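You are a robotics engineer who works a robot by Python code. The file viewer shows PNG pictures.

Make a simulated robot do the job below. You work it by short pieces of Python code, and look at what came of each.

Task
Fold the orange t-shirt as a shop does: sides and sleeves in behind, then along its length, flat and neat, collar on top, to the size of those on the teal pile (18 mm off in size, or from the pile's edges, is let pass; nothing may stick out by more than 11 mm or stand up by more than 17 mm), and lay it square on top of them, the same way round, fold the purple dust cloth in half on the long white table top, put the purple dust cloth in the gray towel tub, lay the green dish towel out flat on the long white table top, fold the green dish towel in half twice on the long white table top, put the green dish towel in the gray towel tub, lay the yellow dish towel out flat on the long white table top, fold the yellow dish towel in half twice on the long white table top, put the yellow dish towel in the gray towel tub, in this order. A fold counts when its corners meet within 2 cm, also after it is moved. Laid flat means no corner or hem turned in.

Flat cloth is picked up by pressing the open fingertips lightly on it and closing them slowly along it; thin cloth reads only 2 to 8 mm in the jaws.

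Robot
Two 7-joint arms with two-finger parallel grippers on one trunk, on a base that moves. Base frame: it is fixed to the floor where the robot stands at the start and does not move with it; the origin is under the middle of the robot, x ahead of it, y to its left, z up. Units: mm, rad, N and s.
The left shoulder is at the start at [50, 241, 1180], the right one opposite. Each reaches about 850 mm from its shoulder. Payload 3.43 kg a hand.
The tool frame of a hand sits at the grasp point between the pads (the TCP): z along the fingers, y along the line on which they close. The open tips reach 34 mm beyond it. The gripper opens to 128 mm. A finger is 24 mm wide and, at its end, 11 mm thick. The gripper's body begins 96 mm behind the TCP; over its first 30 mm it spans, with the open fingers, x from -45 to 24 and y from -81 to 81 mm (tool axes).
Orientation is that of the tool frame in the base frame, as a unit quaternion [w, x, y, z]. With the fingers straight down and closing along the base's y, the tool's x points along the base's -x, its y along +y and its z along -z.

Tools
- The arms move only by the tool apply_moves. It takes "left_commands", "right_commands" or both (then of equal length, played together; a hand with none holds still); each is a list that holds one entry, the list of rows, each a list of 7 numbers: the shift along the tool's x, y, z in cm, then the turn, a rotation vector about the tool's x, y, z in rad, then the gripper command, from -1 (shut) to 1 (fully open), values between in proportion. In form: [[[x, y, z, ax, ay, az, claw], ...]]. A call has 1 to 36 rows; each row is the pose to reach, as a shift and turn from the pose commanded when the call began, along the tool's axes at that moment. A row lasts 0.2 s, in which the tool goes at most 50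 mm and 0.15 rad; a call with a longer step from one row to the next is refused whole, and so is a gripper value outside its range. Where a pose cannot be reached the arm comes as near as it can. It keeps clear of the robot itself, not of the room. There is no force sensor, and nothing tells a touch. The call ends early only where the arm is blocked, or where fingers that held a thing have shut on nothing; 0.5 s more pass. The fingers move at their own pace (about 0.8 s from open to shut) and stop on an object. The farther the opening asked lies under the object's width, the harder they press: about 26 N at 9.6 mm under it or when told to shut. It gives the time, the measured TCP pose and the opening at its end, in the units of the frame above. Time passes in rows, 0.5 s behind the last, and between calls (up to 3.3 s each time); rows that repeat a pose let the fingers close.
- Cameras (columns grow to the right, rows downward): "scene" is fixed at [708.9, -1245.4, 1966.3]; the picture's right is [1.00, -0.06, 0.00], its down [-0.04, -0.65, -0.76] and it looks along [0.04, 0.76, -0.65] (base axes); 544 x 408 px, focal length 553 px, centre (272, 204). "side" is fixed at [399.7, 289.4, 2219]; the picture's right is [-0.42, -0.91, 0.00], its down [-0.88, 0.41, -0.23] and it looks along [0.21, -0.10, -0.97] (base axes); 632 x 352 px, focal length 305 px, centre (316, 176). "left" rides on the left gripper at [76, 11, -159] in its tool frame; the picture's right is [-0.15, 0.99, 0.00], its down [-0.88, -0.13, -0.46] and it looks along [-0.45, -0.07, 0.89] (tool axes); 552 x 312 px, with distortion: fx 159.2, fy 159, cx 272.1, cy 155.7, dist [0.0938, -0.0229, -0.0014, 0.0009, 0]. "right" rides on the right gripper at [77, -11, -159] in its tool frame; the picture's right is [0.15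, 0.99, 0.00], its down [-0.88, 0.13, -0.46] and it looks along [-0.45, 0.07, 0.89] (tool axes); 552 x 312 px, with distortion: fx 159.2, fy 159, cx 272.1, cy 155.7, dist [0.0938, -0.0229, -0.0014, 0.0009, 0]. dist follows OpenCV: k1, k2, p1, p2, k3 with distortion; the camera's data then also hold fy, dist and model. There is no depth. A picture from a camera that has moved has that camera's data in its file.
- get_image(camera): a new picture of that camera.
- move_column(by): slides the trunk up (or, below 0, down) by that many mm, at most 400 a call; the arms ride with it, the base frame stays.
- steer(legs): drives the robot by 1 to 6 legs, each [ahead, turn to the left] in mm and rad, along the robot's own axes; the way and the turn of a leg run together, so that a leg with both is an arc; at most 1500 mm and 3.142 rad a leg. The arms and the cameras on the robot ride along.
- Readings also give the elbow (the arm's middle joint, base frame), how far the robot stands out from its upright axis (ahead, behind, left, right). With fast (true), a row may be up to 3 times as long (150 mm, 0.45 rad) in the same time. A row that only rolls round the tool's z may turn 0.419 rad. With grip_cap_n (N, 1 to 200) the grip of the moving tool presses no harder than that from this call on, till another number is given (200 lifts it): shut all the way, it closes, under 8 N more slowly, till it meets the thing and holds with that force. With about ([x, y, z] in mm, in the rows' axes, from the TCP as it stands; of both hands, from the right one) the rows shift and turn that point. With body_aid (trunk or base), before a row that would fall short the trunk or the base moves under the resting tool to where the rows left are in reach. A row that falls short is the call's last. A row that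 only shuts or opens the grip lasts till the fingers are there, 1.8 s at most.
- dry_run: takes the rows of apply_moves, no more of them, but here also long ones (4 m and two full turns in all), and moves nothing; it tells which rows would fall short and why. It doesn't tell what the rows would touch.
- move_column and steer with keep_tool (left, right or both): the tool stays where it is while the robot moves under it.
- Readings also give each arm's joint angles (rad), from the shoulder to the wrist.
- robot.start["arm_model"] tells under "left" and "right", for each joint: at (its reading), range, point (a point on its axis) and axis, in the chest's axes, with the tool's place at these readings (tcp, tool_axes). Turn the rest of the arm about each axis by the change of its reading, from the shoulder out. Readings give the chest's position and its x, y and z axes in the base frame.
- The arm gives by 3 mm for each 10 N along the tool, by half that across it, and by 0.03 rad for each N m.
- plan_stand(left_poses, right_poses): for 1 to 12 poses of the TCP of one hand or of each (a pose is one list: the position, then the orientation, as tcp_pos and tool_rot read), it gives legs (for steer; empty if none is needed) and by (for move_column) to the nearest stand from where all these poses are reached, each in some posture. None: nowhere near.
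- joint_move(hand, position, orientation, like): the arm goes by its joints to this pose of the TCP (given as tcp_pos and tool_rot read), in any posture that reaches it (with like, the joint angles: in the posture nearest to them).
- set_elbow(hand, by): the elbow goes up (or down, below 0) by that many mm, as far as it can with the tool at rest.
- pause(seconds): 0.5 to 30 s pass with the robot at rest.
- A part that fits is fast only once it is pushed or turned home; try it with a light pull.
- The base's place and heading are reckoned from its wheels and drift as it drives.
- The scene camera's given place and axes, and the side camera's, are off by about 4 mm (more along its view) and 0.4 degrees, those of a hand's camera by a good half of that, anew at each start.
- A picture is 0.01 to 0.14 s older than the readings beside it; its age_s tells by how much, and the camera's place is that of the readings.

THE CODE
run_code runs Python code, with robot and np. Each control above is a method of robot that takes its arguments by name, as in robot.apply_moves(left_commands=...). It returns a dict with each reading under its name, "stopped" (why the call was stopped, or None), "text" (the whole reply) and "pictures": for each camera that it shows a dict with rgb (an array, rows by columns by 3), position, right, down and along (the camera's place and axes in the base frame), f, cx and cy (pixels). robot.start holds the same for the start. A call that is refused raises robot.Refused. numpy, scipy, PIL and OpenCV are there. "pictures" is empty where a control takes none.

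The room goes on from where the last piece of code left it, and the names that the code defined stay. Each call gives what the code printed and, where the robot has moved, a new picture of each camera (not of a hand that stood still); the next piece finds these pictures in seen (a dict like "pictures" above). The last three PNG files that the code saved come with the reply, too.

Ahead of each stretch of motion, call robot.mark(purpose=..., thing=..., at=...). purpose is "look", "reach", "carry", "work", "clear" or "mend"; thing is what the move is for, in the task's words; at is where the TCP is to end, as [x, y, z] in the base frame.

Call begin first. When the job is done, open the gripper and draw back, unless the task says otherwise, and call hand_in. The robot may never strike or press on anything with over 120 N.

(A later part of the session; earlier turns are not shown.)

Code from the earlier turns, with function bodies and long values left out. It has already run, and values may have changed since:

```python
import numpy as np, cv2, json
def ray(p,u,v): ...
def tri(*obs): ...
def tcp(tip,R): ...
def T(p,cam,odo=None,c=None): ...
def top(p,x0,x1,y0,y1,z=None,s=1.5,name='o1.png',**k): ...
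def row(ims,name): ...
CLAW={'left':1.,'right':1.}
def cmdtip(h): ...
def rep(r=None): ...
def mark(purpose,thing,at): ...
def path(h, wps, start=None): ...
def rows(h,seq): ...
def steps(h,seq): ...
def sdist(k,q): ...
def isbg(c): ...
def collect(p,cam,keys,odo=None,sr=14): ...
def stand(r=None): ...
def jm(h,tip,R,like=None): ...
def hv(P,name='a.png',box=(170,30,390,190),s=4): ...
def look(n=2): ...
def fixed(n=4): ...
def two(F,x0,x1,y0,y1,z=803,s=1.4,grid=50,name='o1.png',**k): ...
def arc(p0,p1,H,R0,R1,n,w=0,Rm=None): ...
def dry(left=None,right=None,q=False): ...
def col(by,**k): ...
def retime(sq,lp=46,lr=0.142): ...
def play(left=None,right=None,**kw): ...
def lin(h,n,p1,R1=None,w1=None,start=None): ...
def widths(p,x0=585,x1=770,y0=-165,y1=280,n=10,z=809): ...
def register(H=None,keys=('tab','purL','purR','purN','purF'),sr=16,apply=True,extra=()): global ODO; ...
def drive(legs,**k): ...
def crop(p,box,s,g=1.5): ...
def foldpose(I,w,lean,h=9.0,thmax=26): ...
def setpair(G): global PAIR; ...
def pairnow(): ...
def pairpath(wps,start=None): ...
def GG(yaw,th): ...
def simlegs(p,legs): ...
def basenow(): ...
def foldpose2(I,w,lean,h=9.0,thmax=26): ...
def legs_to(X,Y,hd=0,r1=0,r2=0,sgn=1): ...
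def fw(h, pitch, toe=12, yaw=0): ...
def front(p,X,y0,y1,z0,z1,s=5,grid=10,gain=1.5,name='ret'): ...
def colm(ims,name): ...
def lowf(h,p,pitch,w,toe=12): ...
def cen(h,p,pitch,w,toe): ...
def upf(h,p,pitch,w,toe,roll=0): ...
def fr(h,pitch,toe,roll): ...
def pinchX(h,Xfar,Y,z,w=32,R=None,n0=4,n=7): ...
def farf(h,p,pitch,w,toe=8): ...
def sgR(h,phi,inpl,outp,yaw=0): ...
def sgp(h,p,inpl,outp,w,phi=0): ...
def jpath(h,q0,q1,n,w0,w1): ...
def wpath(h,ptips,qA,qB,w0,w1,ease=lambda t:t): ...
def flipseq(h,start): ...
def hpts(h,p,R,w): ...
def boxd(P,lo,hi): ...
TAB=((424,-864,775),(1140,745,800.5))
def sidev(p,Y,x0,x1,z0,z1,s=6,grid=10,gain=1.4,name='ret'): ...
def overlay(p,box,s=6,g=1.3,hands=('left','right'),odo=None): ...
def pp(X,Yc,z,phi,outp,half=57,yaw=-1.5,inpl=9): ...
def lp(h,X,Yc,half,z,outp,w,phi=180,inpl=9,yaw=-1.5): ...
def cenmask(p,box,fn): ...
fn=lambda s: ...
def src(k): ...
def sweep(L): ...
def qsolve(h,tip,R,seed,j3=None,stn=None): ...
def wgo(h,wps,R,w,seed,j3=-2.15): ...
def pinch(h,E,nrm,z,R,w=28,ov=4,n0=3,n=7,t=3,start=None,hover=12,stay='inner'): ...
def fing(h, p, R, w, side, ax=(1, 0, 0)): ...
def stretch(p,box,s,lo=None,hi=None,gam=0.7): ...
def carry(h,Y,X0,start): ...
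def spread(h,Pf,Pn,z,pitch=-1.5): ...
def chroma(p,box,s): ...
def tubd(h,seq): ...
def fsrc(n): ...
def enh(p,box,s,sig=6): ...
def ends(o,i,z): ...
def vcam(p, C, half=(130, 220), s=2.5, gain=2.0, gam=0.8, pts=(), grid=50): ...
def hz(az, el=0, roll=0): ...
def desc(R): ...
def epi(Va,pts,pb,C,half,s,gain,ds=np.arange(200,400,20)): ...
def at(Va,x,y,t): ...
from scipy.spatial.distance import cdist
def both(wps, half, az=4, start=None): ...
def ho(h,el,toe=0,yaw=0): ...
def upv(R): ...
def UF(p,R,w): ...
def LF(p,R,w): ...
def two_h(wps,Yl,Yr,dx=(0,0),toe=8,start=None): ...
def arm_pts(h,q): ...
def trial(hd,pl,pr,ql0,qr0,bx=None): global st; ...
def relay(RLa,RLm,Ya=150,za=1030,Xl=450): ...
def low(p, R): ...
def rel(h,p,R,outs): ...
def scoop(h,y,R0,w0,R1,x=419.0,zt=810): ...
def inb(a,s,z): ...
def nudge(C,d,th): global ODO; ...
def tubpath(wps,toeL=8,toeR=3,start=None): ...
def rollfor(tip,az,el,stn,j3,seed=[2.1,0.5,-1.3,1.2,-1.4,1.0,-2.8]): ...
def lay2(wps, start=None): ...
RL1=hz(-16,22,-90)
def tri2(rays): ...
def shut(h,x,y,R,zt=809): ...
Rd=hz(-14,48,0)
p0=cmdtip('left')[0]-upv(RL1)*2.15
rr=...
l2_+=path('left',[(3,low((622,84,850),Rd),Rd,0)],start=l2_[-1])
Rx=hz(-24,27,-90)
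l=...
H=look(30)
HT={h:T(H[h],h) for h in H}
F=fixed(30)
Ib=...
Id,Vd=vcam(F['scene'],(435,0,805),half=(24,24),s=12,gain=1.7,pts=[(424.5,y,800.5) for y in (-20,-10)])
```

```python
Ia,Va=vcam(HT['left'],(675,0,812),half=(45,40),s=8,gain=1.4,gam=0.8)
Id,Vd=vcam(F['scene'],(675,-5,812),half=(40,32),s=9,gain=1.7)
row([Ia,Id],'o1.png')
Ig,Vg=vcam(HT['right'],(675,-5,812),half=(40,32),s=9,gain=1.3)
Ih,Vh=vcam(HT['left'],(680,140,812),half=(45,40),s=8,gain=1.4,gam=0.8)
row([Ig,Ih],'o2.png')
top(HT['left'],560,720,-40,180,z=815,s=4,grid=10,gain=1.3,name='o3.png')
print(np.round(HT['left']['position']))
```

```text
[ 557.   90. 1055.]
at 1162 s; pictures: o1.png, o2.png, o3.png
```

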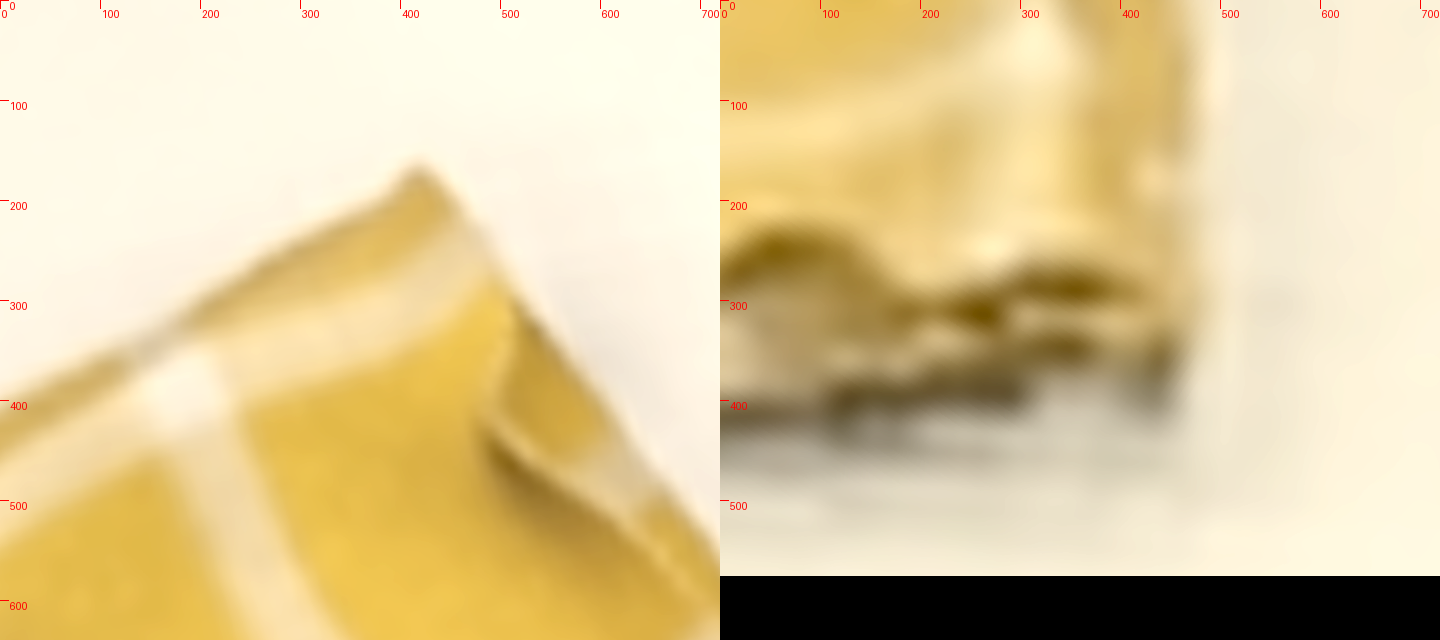

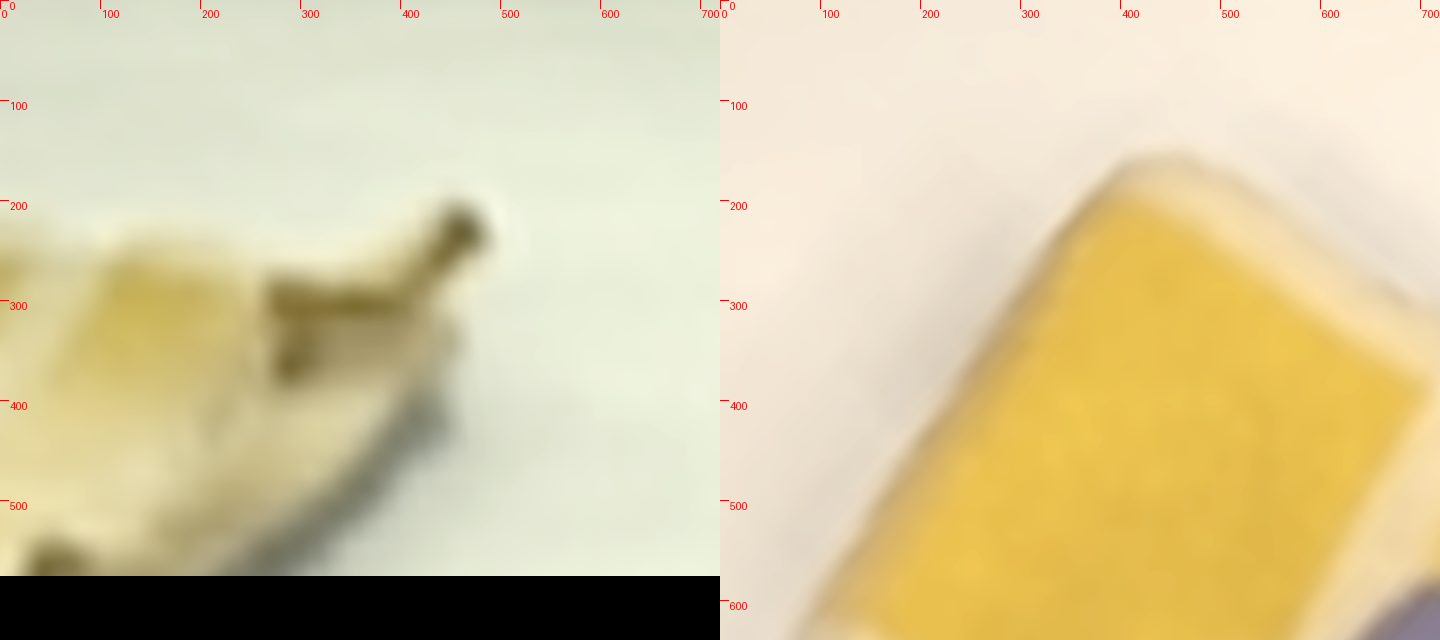

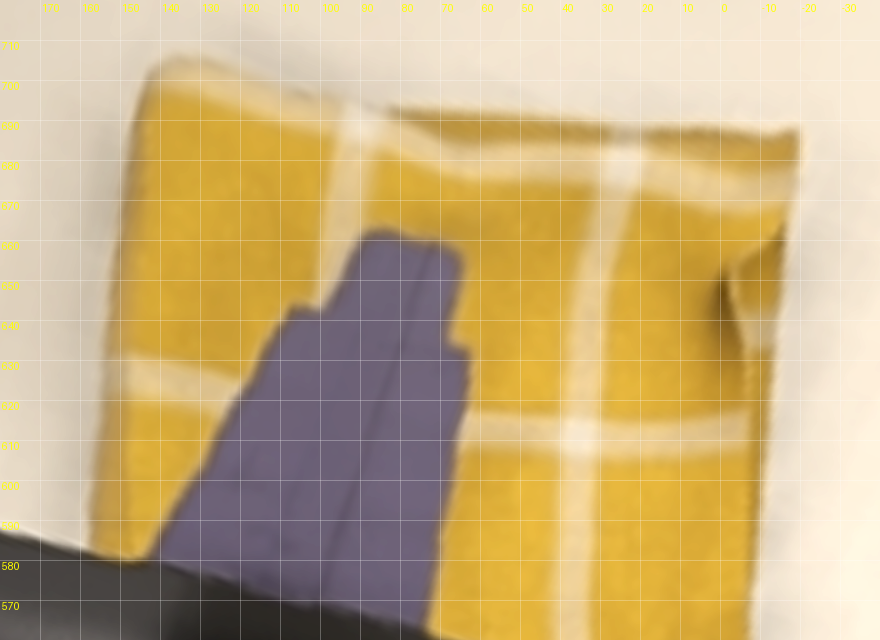

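```python
Rp=hz(8,28,90);wp=60
s=path('right',[(3,*UF((425.5,-1,824),Rp,wp)),(2,*UF((427,-1,814),Rp,wp)),(2,*UF((430,-1,806),Rp,wp)),(2,*UF((434,-1,801.4),Rp,wp))])
s+=[s[-1]]*10
s+=path('right',[(3,*UF((436,-1,834),Rp,wp+6))],start=s[-1])
print([round(float(boxd(hpts('right',*x),*TAB)),1) for x in s])
assert dry(right=s)
mark('work','yellow dish towel top corner',tcp(*s[8][:2]))
r=play(right=s)
H=look(20);HT={h:T(H[h],h) for h in H};F=fixed(24)
Ib,Vb=vcam(HT['right'],(435,0,806),half=(28,18),s=16,gain=1.4,gam=0.75,pts=[(424.5,y,800.5) for y in (-20,-10,0,10)]+[(440,y,800.5) for y in (-10,0)]+[(418,-7,815.5)])
Id,Vd=vcam(F['scene'],(435,0,805),half=(24,24),s=12,gain=1.7,pts=[(424.5,y,800.5) for y in (-20,-10)])
row([Ib,Id],'o2.png')
```

```text
[11.9, 19.7, 23.5, 18.1, 13.5, 9.1, 5.5, 2.5, 0.9, 0.9, 0.9, 0.9, 0.9, 0.9, 0.9, 0.9, 0.9, 0.9, 0.9, 9.5, 17.8, 17.0]
right steps (np.float64(14.4), 0.05) every row is in reach
t 1166.8 stopped None | base [-21. 165.] -3.9 chest z 1213.0
  left tip [630.5  81.8 858.5] err [-0.1 -0.   0.5] w 0.0 q [ 1.24  0.12 -1.59  1.26  0.58 -1.07 -1.92] elb [ 339.  398. 1112.]
  right tip [420.8  -3.9 805.1] err [ 0.1 -0.7  0.3] w 66.3 q [ 0.63  0.87 -1.67  2.13 -0.58 -1.15  0.13] elb [ 122. -311. 1037.]
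at 1167 s; pictures: scene, right, side, o2.png
```

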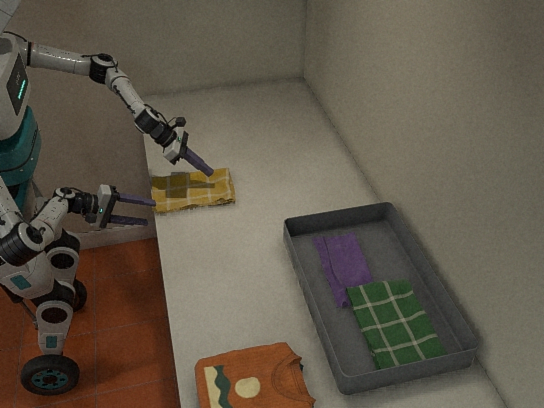

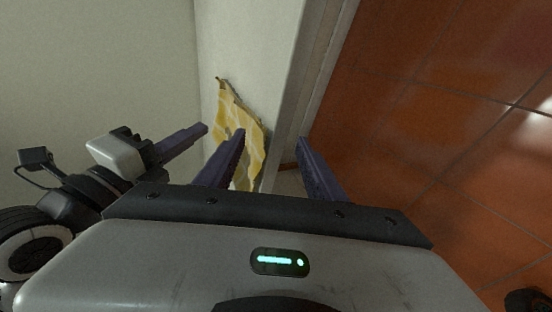

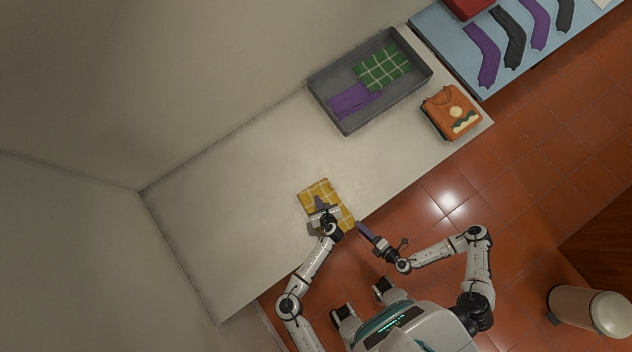

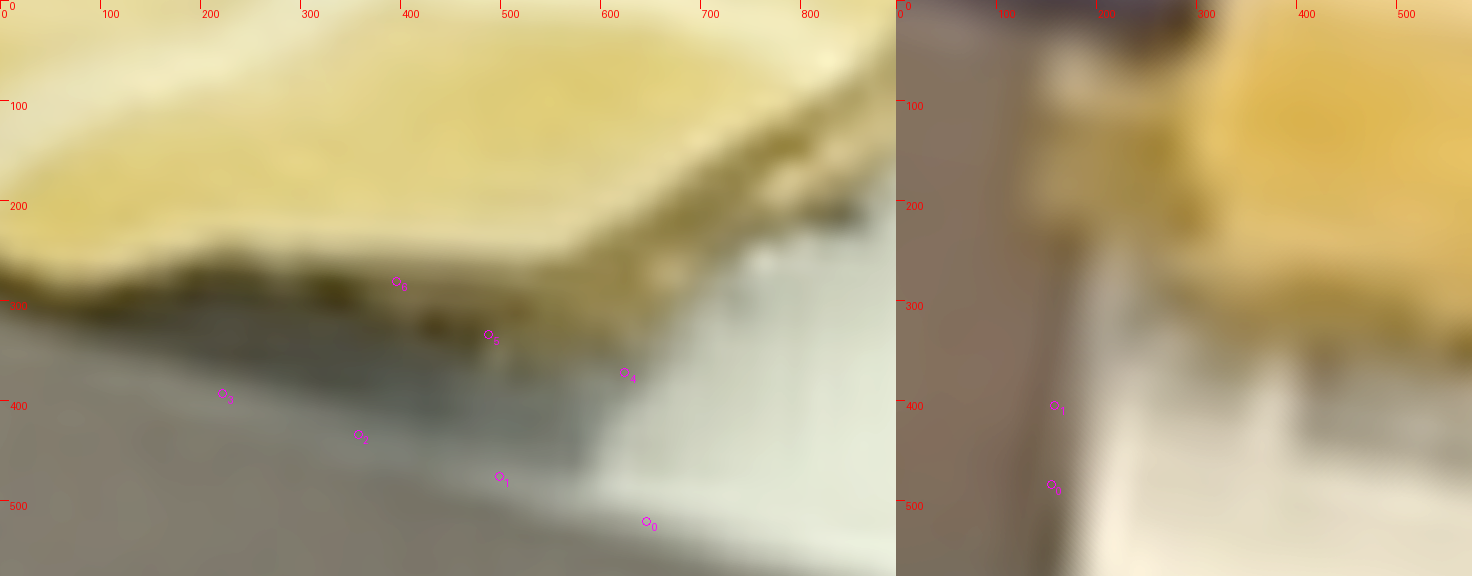

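```python
Ia,Va=vcam(HT['left'],(645,0,815),half=(45,40),s=8,gain=1.3,gam=0.9)
Id,Vd=vcam(F['scene'],(645,-5,812),half=(45,32),s=8,gain=1.7)
row([Ia,Id],'o1.png')
Ig,Vg=vcam(HT['right'],(645,-5,815),half=(40,32),s=9,gain=1.3)
Ih,Vh=vcam(F['side'],(645,0,815),half=(45,36),s=8,gain=1.3)
row([Ig,Ih],'o2.png')
```

```text
at 1167 s; pictures: o1.png, o2.png
```

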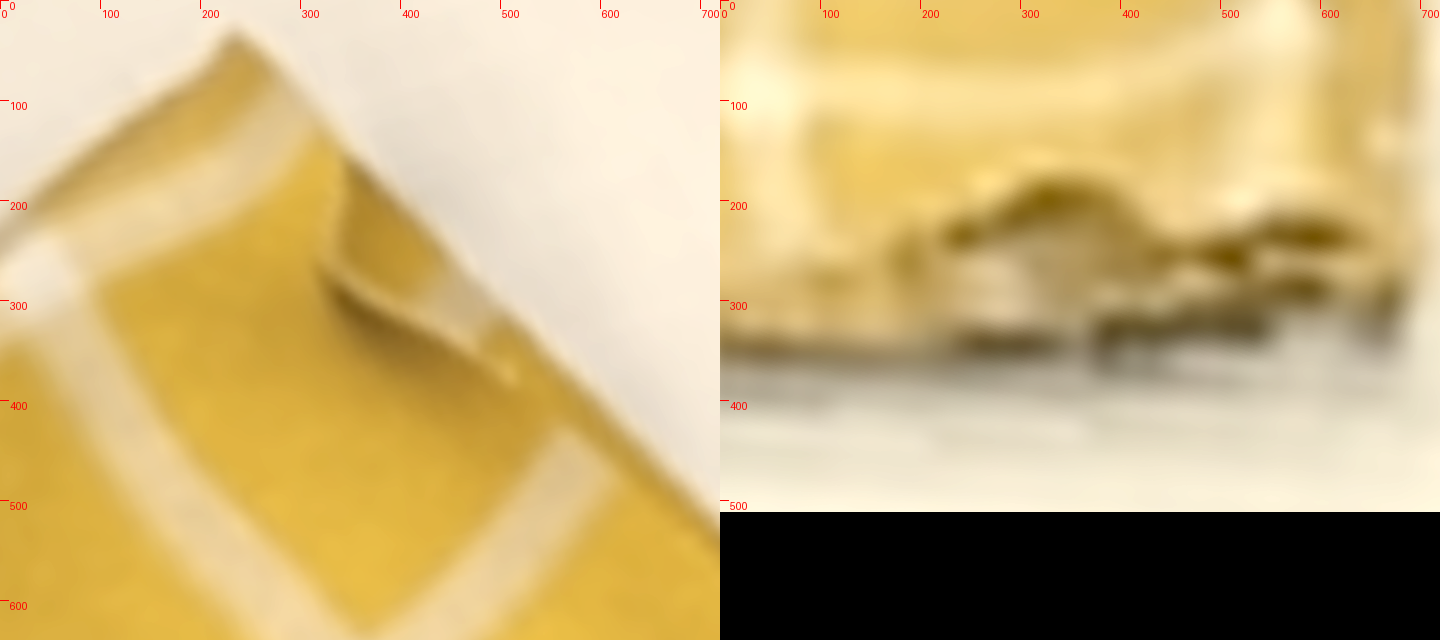

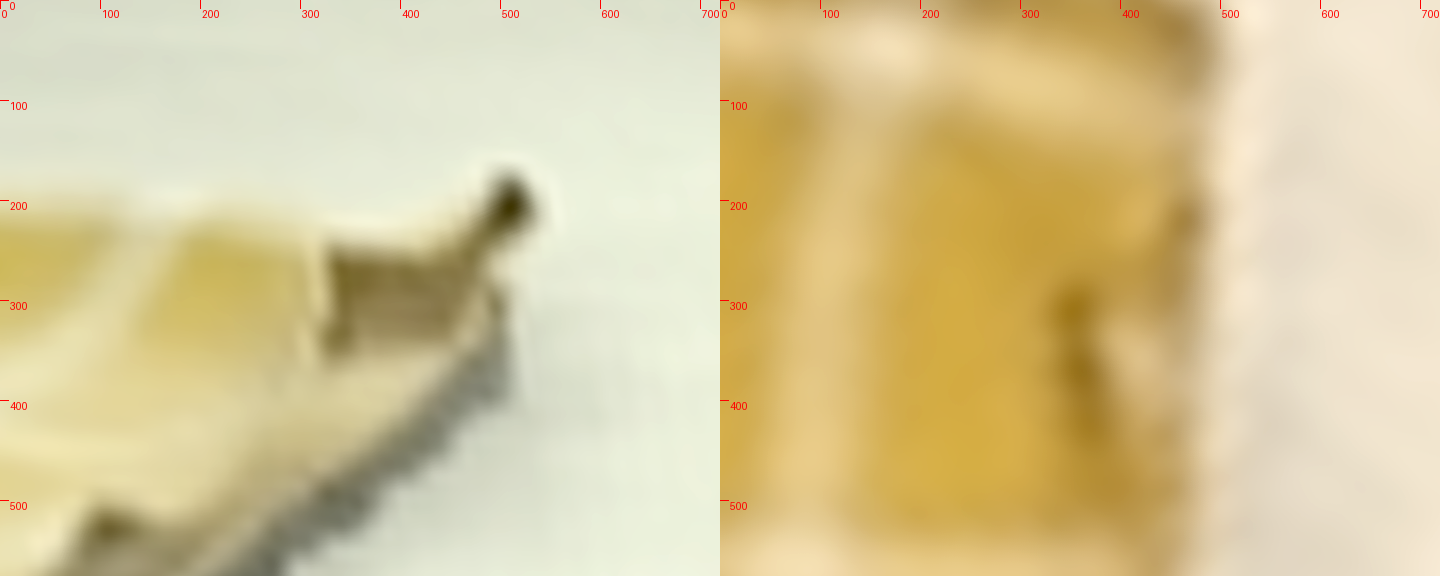

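```python
print('peak',tri(Va(320,268),Vg(320,240)),tri(Va(320,268),Vd(345,178)))
print('far tip',tri(Va(235,32),Vg(510,180)))
print('base near',tri(Va(515,382),Vg(305,365)),'base far',tri(Va(345,158),Vg(450,262)))
print('layer3 edge',tri(Va(480,285),Vd(280,322)))
print('stripe x',tri(Va(370,640),Vd(45,90)))
```

```text
peak (array([651.728,   0.651, 819.119]), [0.8, 0.8]) (array([647.144,   0.752, 821.819]), [3.7, 3.7])
far tip (array([683.26 , -15.054, 821.184]), [1.6, 1.6])
base near (array([625.127,  -6.129, 812.101]), [2.1, 2.1]) base far (array([661.569, -13.182, 815.862]), [2.0, 2.0])
layer3 edge (array([635.921, -15.301, 812.206]), [2.5, 2.5])
stripe x (array([611.914,  29.278, 815.47 ]), [2.8, 2.8])
at 1167 s; pictures: none, as the robot has not moved
```

```python
Rk=hz(-6,56,0)
s=path('left',[(4,low((646,8,842),Rk),Rk,22),(2,low((646,1,824),Rk),Rk,22),(2,low((646,1,812.3),Rk),Rk,22)])
s+=[(s[-1][0],Rk,10),(s[-1][0],Rk,0),(s[-1][0],Rk,0),(s[-1][0],Rk,0)]
print(min(round(cdist(hpts('left',*a),hpts('right',*cmdtip('right'),66)).min()) for a in s))
assert dry(s)
mark('mend','yellow dish towel top layer',tcp(*s[-1][:2]))
r=play(s)
H=look(12);HT={h:T(H[h],h) for h in H};F=fixed(16)
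Ia,Va=vcam(HT['left'],(645,0,815),half=(45,40),s=8,gain=1.3,gam=0.9)
Id,Vd=vcam(F['scene'],(645,-5,812),half=(45,32),s=8,gain=1.7)
row([Ia,Id],'o1.png')
Ig,Vg=vcam(HT['right'],(645,-5,815),half=(40,32),s=9,gain=1.3);Ig.save('o2.png')
```

```text
103
left steps (np.float64(28.4), 0.068) left hand would fall short: row 4, 5, 6, 7, 8, 9, 10, 11, 12 (row 4: the arm would meet the robot's body; short by 15.0 mm and 0.035 rad; no clear posture reaches the last pose from here; it does with the base 100.0 mm ahead and 0.0 to the left; it does with the tool turned by [-0.297, -0.384, -0.209] rad about the base axes; with body_aid the robot looks for a place from which the rows are in reach)
Traceback (most recent call last):
  File "code515", line 5, in <module>
    assert dry(s)
           ~~~^^^
AssertionError
at 1167 s; pictures: scene, side
```

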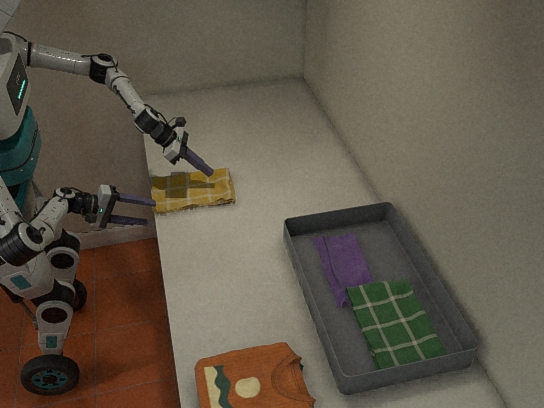

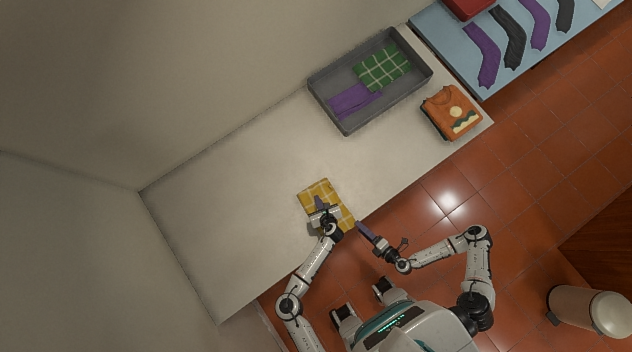

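```python
for az,el in((-22,52),(-28,50),(-34,50)):
    Rk=hz(az,el,0)
    s=path('left',[(4,low((646,10,842),Rk),Rk,22),(2,low((646,2,824),Rk),Rk,22),(2,low((646,2,812.3),Rk),Rk,22)])
    s2=path('left',[(4,low((662,2,814),Rk),Rk,0)],start=s[-1])
    print(az,el);ok=dry(s+s2)
    if ok: break
```

```text
-22 52
left steps (np.float64(26.5), 0.054) left hand would fall short: row 11, 12 (row 11: the arm would meet the robot's body; short by 8.0 mm and 0.0 rad; the last pose is in reach with the trunk moved by -50.0 mm; with body_aid the robot looks for a place from which the rows are in reach)
-28 50
left steps (np.float64(26.0), 0.085) every row is in reach
at 1167 s; pictures: scene, side
```

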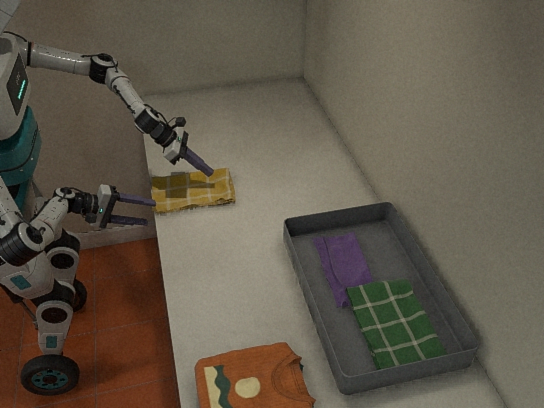

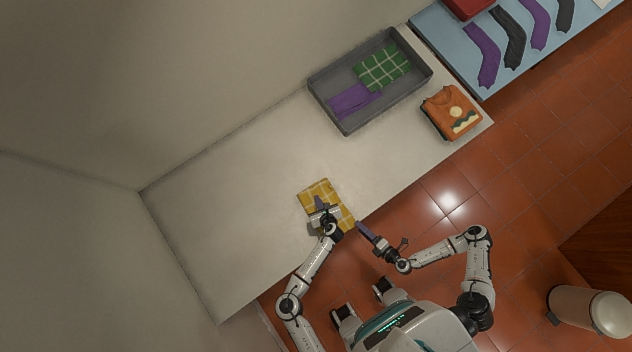

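```python
rep();print(desc(Rk),len(s),s[-1][0].round(1),s[-1][2],CLAW)
```

```text
t 1166.8 stopped None | base [-21. 165.] -3.9 chest z 1213.0
  left tip [630.5  81.8 858.5] err [-0.1 -0.   0.5] w 0.0 q [ 1.24  0.12 -1.59  1.26  0.58 -1.07 -1.92] elb [ 339.  398. 1112.]
  right tip [420.8  -3.9 805.1] err [ 0.1 -0.7  0.3] w 66.3 q [ 0.63  0.87 -1.67  2.13 -0.58 -1.15  0.13] elb [ 122. -311. 1037.]
[-28.  50.  -0.] 8 [654.1  -2.3 820. ] 22.0 {'left': -1.0, 'right': 0.03125}
at 1167 s; pictures: none, as the robot has not moved
```

```python
s=path('left',[(4,low((647,10,842),Rk),Rk,22),(2,low((647,2,824),Rk),Rk,22),(2,low((647,2,812.3),Rk),Rk,22)])
s+=[(s[-1][0],Rk,10),(s[-1][0],Rk,0),(s[-1][0],Rk,0),(s[-1][0],Rk,0)]
mark('mend','yellow dish towel top layer',tcp(*s[-1][:2]))
r=play(s)
H=look(12);HT={h:T(H[h],h) for h in H};F=fixed(16)
Ia,Va=vcam(HT['left'],(645,0,815),half=(45,40),s=8,gain=1.3,gam=0.9)
Id,Vd=vcam(F['scene'],(645,-5,812),half=(45,32),s=8,gain=1.7)
row([Ia,Id],'o1.png')
Ig,Vg=vcam(HT['right'],(645,-5,815),half=(40,32),s=9,gain=1.3);Ig.save('o2.png')
```

```text
t 1170.2 stopped None | base [-21. 165.] -3.9 chest z 1213.0
  left tip [655.1  -2.5 820.4] err [ 0.  -0.2  0.4] w 1.8 q [ 1.2  -0.18 -1.58  0.68  0.83 -0.74 -2.42] elb [ 322.  307. 1104.]
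  right tip [420.8  -3.8 804.9] err [ 0.1 -0.6  0.1] w 66.3 q [ 0.62  0.87 -1.67  2.12 -0.58 -1.15  0.13] elb [ 122. -311. 1037.]
at 1170 s; pictures: scene, left, side, o1.png, o2.png
```

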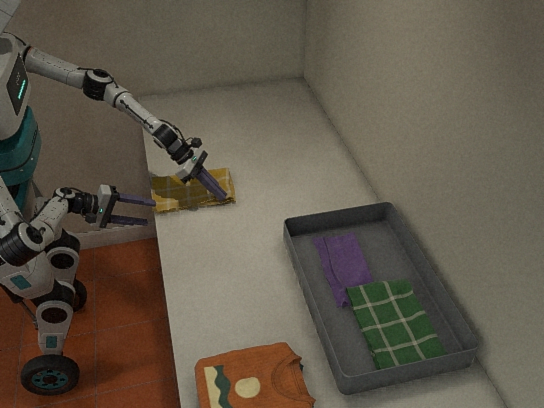

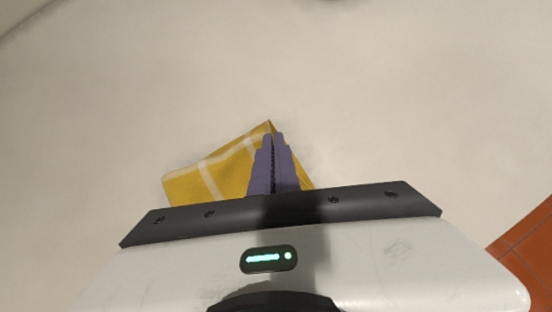

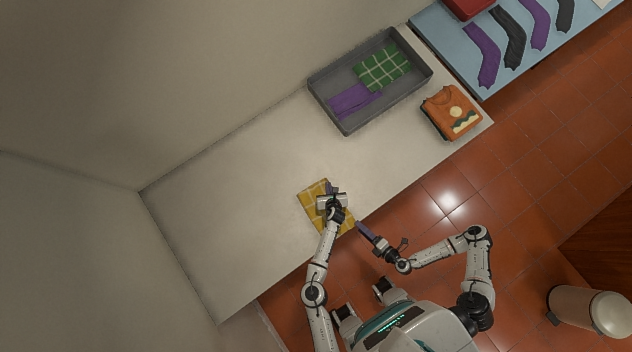

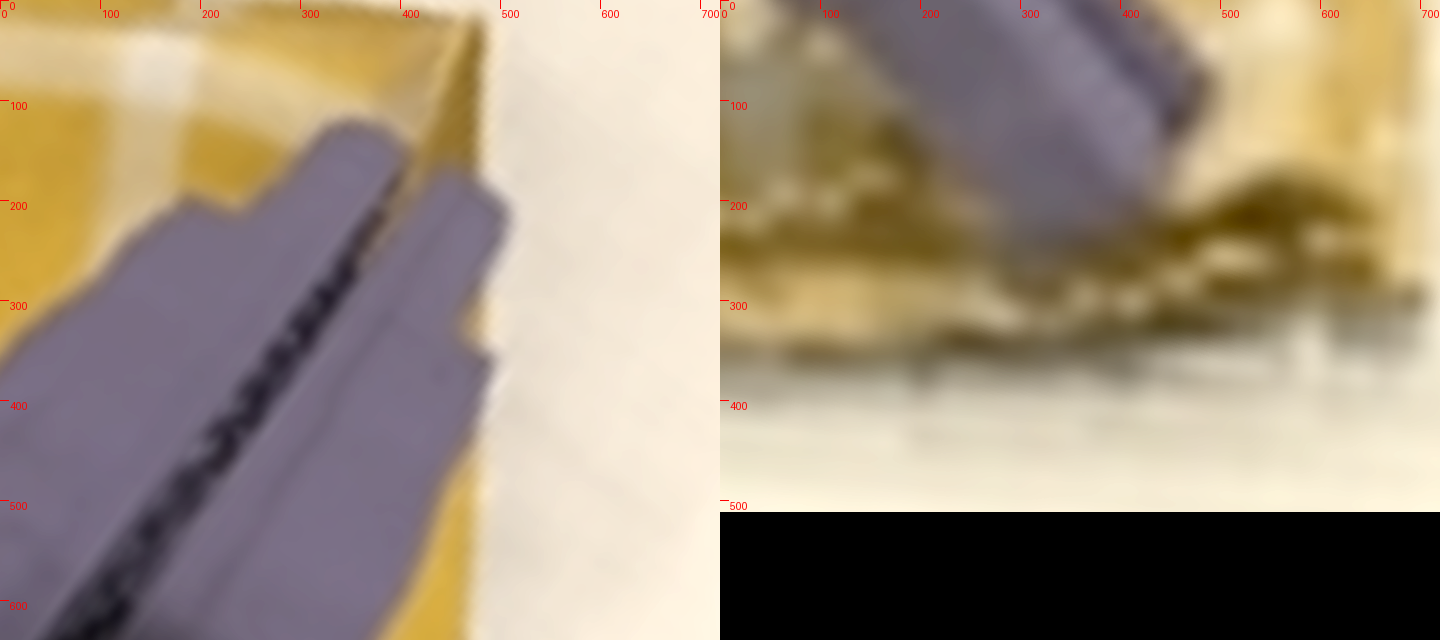

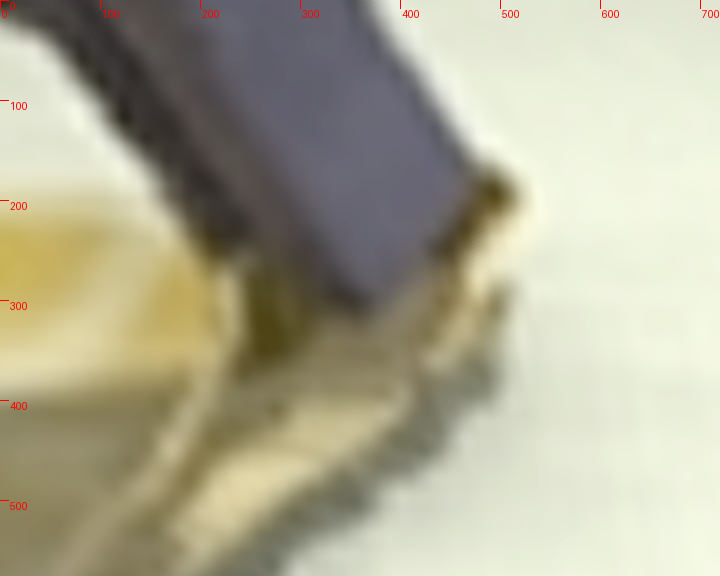

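```python
def cv(Hh,Ff):
    Ib,Vb=vcam(Hh['right'],(435,0,806),half=(28,16),s=14,gain=1.4,gam=0.75,pts=[(424.5,y,800.5) for y in (-20,-10,0,10)]+[(440,y,800.5) for y in (-10,0)]+[(418,-7,815.5)])
    Id,Vd=vcam(Ff['scene'],(435,0,805),half=(24,19),s=12,gain=1.7,pts=[(424.5,y,800.5) for y in (-20,-10)])
    return Ib,Id,Vb,Vd
A=cv(HT,F);row(A[:2],'o1.png')
s=path('left',[(4,low((659,2,815),Rk),Rk,0)])
r=play(s)
H=look(16);HT={h:T(H[h],h) for h in H};F=fixed(20)
B=cv(HT,F);row(B[:2],'o2.png')
vcam(F['scene'],(560,30,805),half=(160,90),s=3.6,gain=1.6)[0].save('o3.png')
```

```text
t 1171.5 stopped None | base [-21. 165.] -3.9 chest z 1213.0
  left tip [667.1  -2.6 823. ] err [-0.  -0.2  0.3] w 1.8 q [ 1.21 -0.22 -1.55  0.57  0.89 -0.71 -2.51] elb [ 318.  294. 1107.]
  right tip [420.8  -3.8 804.9] err [ 0.1 -0.6  0.1] w 66.3 q [ 0.62  0.87 -1.67  2.12 -0.58 -1.15  0.13] elb [ 122. -311. 1037.]
at 1171 s; pictures: scene, left, side, o1.png, o2.png, o3.png
```

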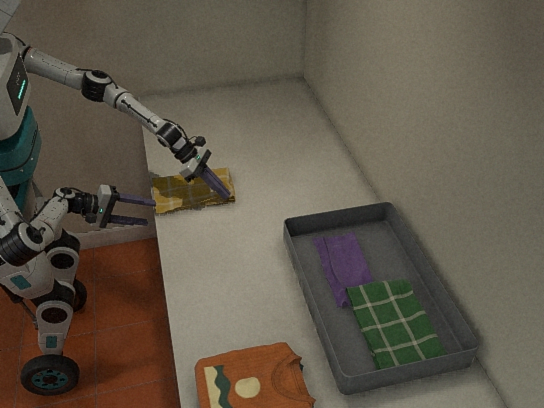

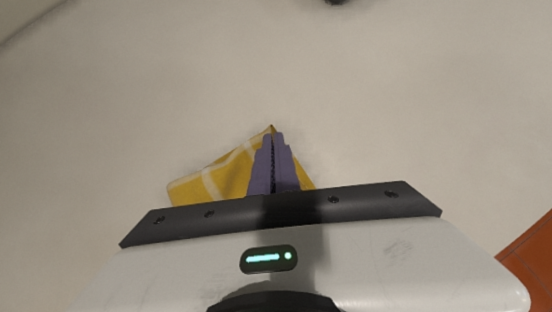

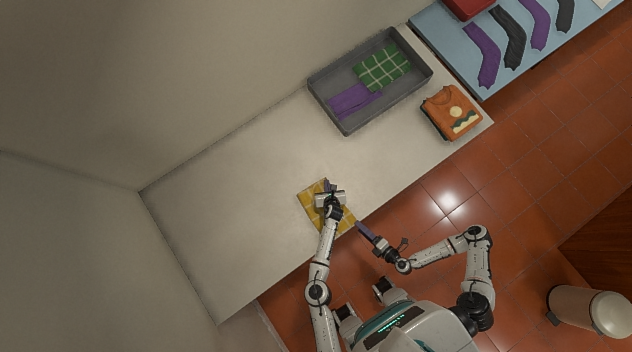

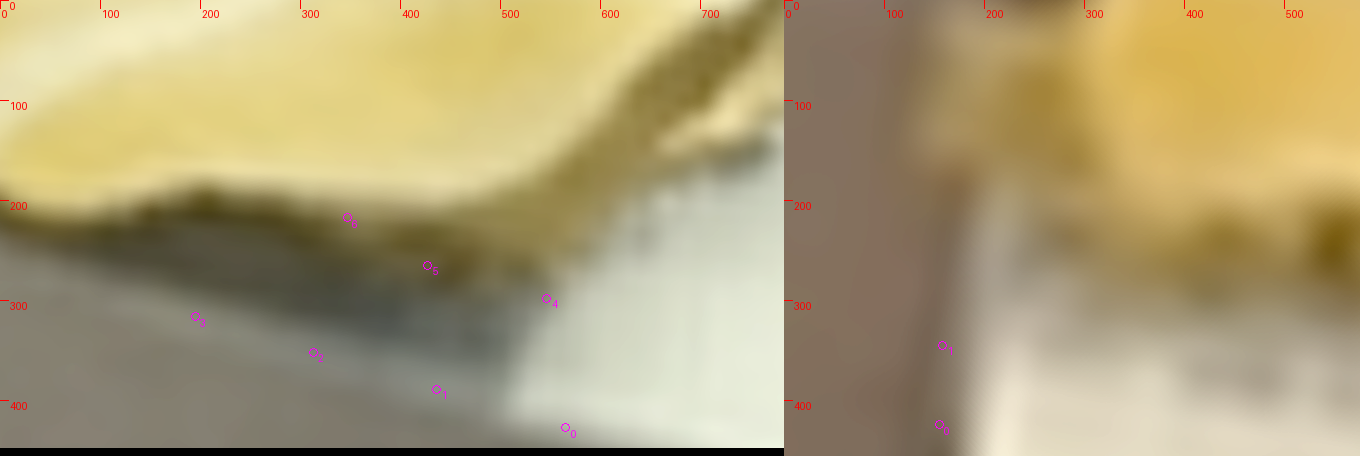

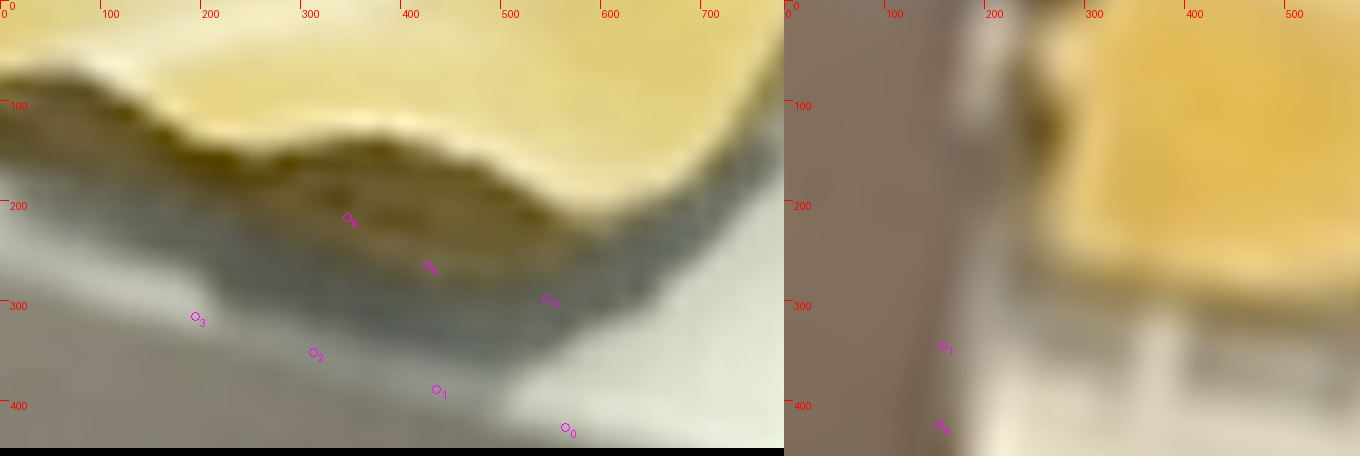

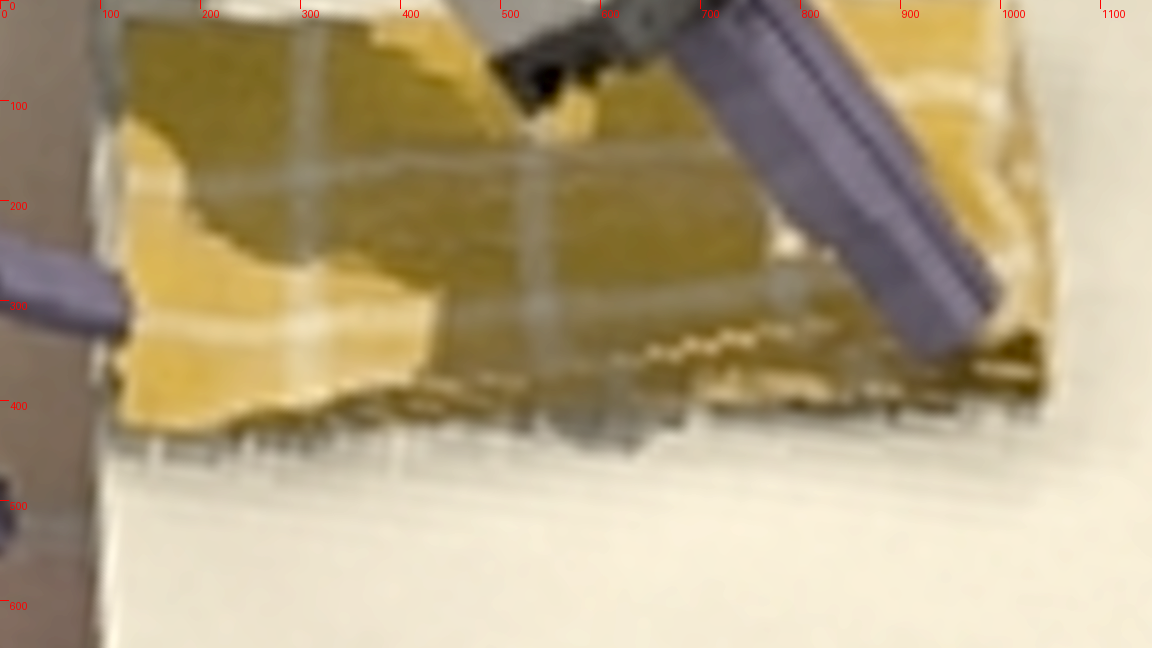

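```python
H=look(30);HT={h:T(H[h],h) for h in H};F=fixed(30)
Ib,Vb=vcam(HT['right'],(440,-6,806),half=(30,18),s=15,gain=1.7,gam=0.7,pts=[(424.5,y,800.5) for y in (-20,-10,0,10)]+[(440,y,800.5) for y in (-20,-10,0)])
Ib.save('o1.png')
for nm,a in(('4',(590,215)),('low',(470,285))):
    o,d=ray(*B[2](*a));print(nm,[(o+d*(z-o[2])/d[2]).round(1).tolist() for z in (801,804,808,812,816)])
row([top(F['side'],400,500,-50,60,z=808,s=6,grid=10,gain=1.2,name='ret'),vcam(F['scene'],(450,0,805),half=(40,36),s=8,gain=1.7)[0]],'o2.png')
```

```text
4 [[452.7, -6.7, 801.0], [447.3, -9.5, 804.0], [440.1, -13.2, 808.0], [432.9, -16.9, 812.0], [425.7, -20.7, 816.0]]
low [[438.1, -4.7, 801.0], [433.1, -7.5, 804.0], [426.5, -11.3, 808.0], [419.9, -15.1, 812.0], [413.2, -18.9, 816.0]]
at 1171 s; pictures: o1.png, o2.png
```

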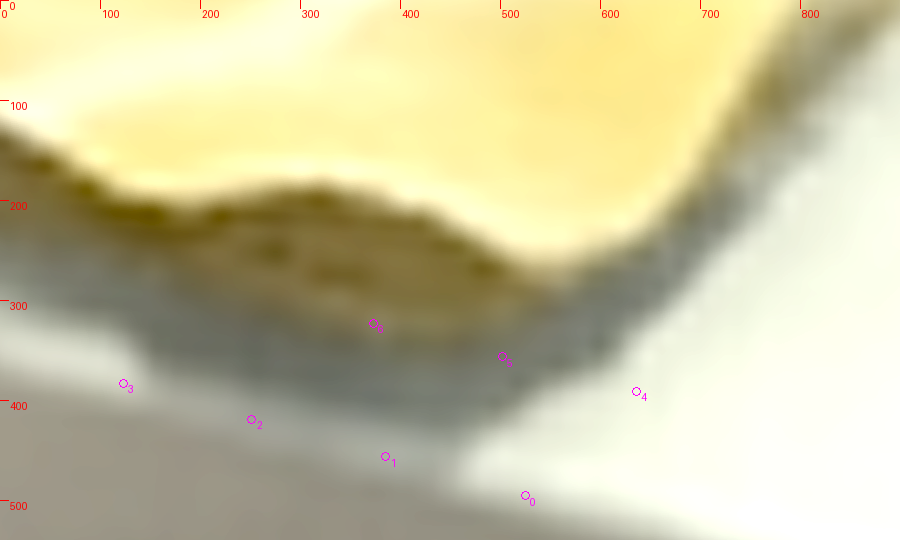

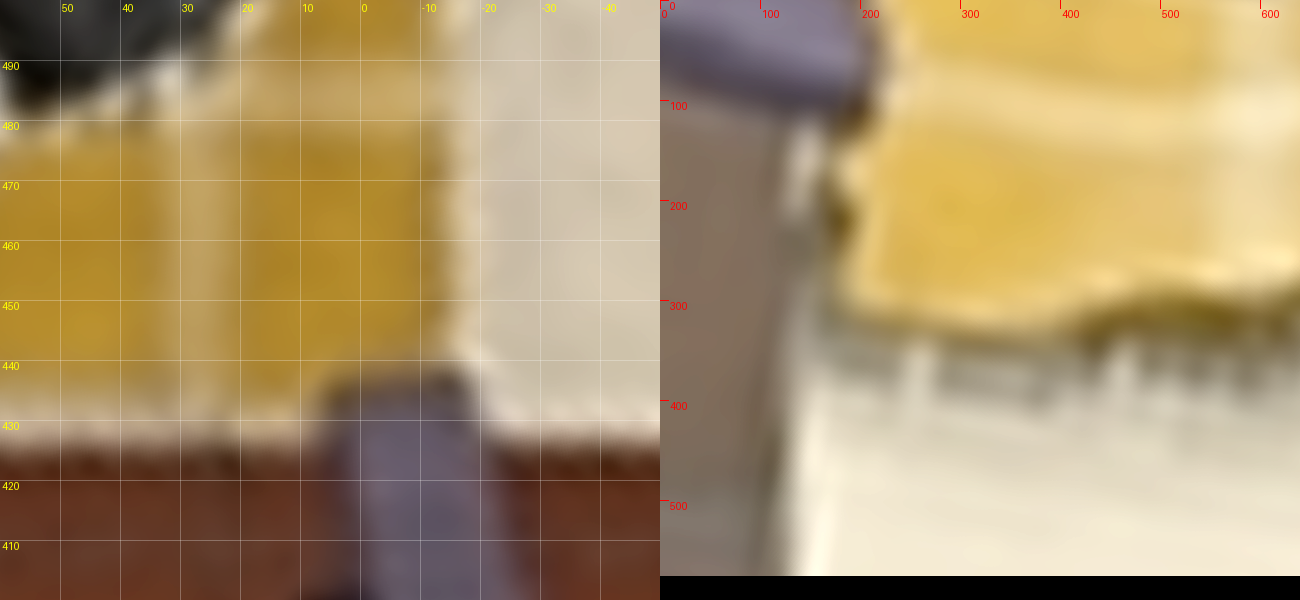

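```python
p=cmdtip('left')[0]
s=[(p,Rk,16),(p,Rk,16),(p,Rk,16),(p+[0,0,2],Rk,18)]
s+=path('left',[(4,(622,34,872),hz(-24,48,-10),22)],start=s[-1])
assert dry(s)
mark('clear','yellow dish towel',tcp(*s[-1][:2]))
r=play(s)
H=look(30);HT={h:T(H[h],h) for h in H};F=fixed(30)
Ib,Vb=vcam(HT['right'],(440,-6,806),half=(30,18),s=15,gain=1.7,gam=0.7,pts=[(424.5,y,800.5) for y in (-20,-10,0,10)]+[(440,y,800.5) for y in (-20,-10,0)])
Id,Vd=vcam(F['scene'],(450,0,805),half=(36,34),s=8,gain=1.7)
row([Ib,Id],'o1.png')
row([top(HT['left'],560,720,-40,180,z=815,s=2.6,grid=10,gain=1.3,name='ret'),vcam(F['scene'],(560,30,805),half=(160,90),s=2.7,gain=1.6)[0]],'o2.png')
```

```text
left steps (np.float64(25.7), 0.081) every row is in reach
t 1173.9 stopped None | base [-21. 165.] -3.9 chest z 1214.2
  left tip [622.3  34.3 873.1] err [0.3 0.3 1.1] w 22.8 q [ 1.25  0.06 -1.57  1.22  0.65 -0.99 -1.92] elb [ 340.  382. 1117.]
  right tip [420.8  -3.8 804.8] err [ 0.1 -0.6 -0. ] w 66.3 q [ 0.62  0.87 -1.67  2.12 -0.59 -1.15  0.13] elb [ 122. -311. 1038.]
at 1174 s; pictures: scene, left, side, o1.png, o2.png
```

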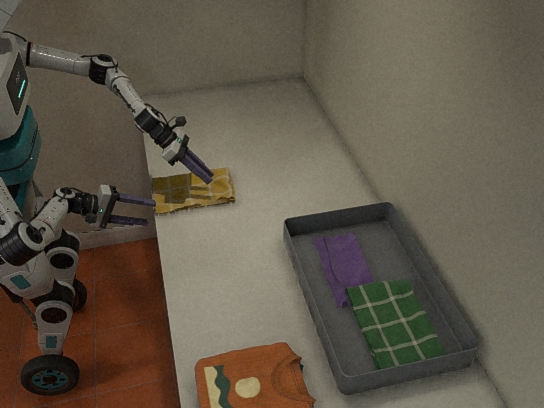

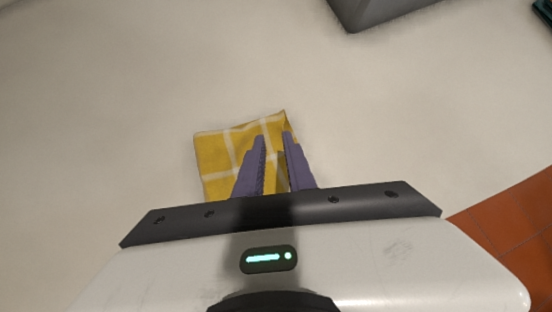

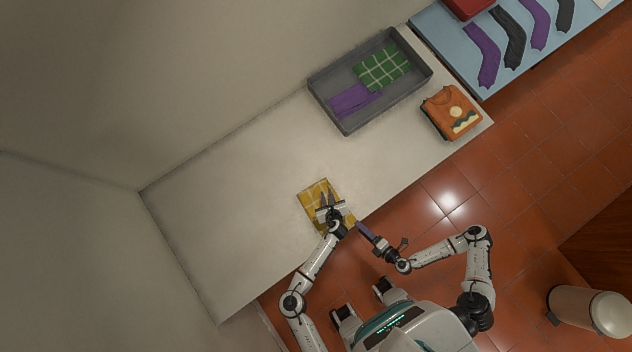

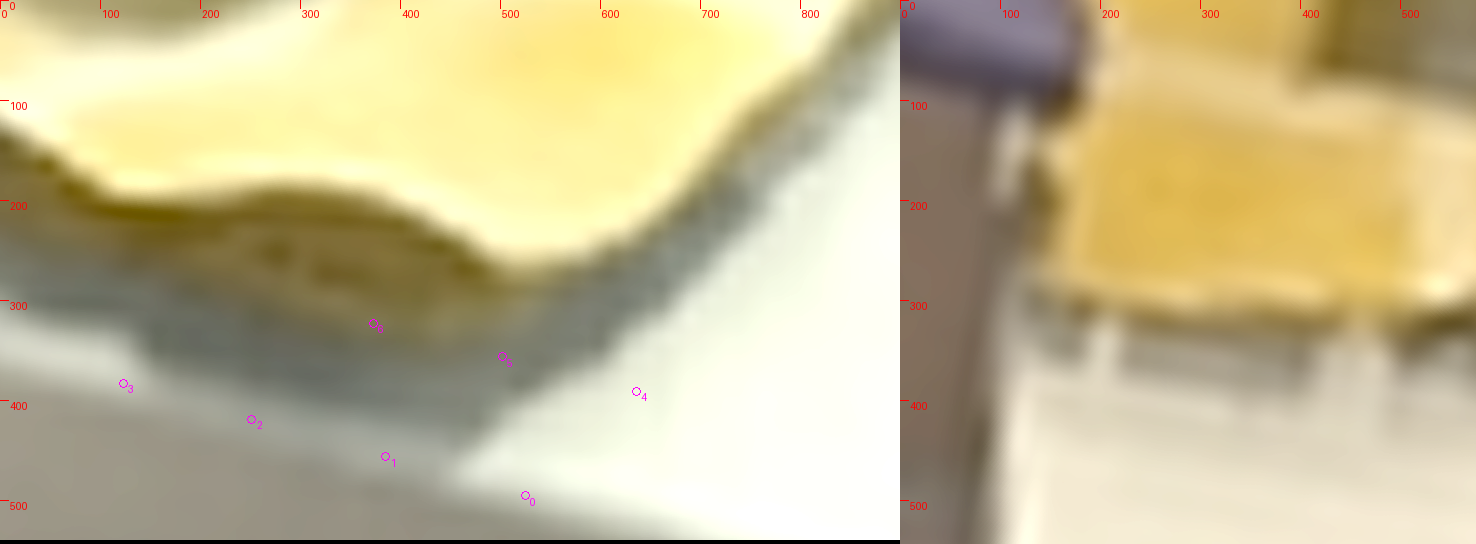

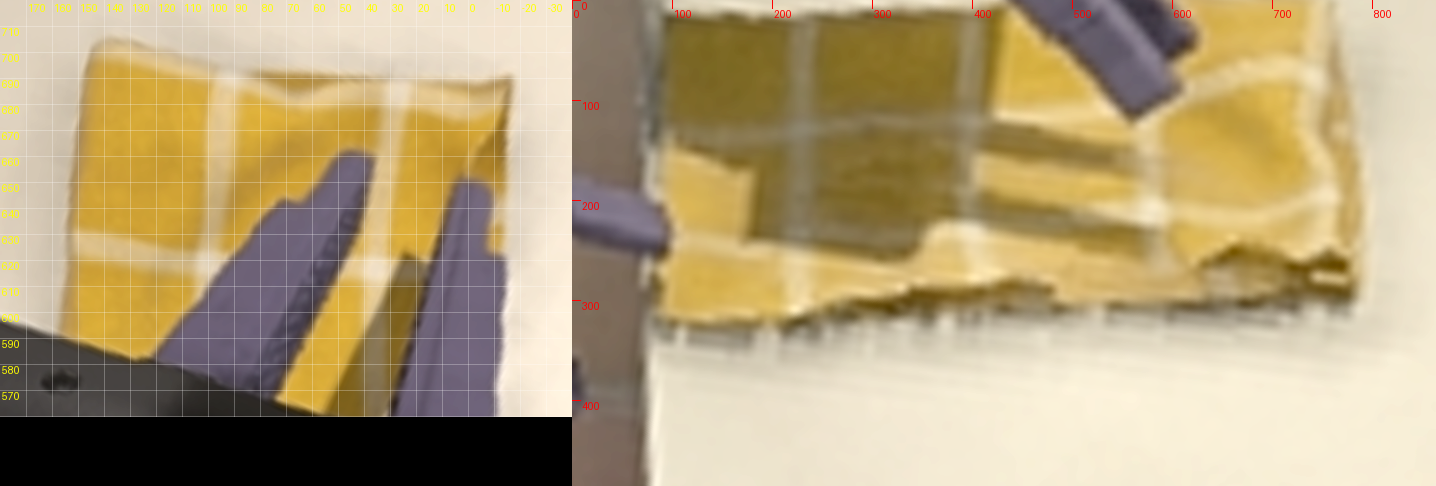

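```python
RLp=hz(-18,30,-90);RRp=hz(8,30,90);wL=108;wR=104;yL,yR=102,5;zp=802.7
pl=UF((466,yL,832),RLp,wL);pr=UF((466,yR,832),RRp,wR)
l=path('left',[(5,(510,90,890),hz(-22,42,-46),48),(4,(428,108,862),hz(-22,34,-80),90),(3,(418,110,810),hz(-20,31,-89),wL),(3,*pl)])
rr=[(*cmdtip('right'),66)]*9+path('right',[(6,*pr)])
l3=path('left',[(3,*UF((466,yL,zp),RLp,wL))],start=l[-1]);r3=path('right',[(3,*UF((466,yR,zp),RRp,wR))],start=rr[-1])
l3+=lin('left',7,*UF((427.5,yL,zp),RLp,wL),start=l3[-1]);r3+=lin('right',7,*UF((427.5,yR,zp),RRp,wR),start=r3[-1])
CL=((430,-18,800),(700,162,828))
print([round(float(boxd(hpts('left',*x),*TAB))) for x in l+l3],'\n',[round(float(boxd(hpts('left',*x),*CL))) for x in l],'\n',[round(float(boxd(hpts('right',*x),*TAB))) for x in rr+r3])
print([round(cdist(hpts('left',*a),hpts('right',*b_)).min()) for a,b_ in zip(l+l3,rr+r3)])
for h,x in(('left',l3[2]),('right',r3[2])):
    P=hpts(h,*x);print(h,'lower finger X',P[P[:,2]<790][:,0].max().round(1))
dry(l+l3,rr+r3)
```

```text
[62, 64, 66, 66, 65, 56, 44, 31, 23, 20, 24, 30, 32, 34, 32, 24, 10, 2, 2, 2, 2, 2, 2, 2, 2] 
 [34, 36, 38, 39, 37, 29, 16, 9, 17, 24, 35, 28, 17, 8, 4] 
 [17, 17, 17, 17, 17, 17, 17, 17, 17, 17, 18, 20, 25, 30, 32, 24, 10, 2, 2, 2, 2, 2, 2, 2, 2]
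[109, 109, 103, 95, 89, 83, 78, 76, 74, 69, 63, 61, 58, 55, 54, 54, 54, 54, 54, 54, 54, 54, 54, 54, 54]
left lower finger X 418.4
right lower finger X 416.2
left steps (np.float64(33.7), 0.175) right steps (np.float64(14.1), 0.008) every row is in reach
at 1174 s; pictures: scene, side
```

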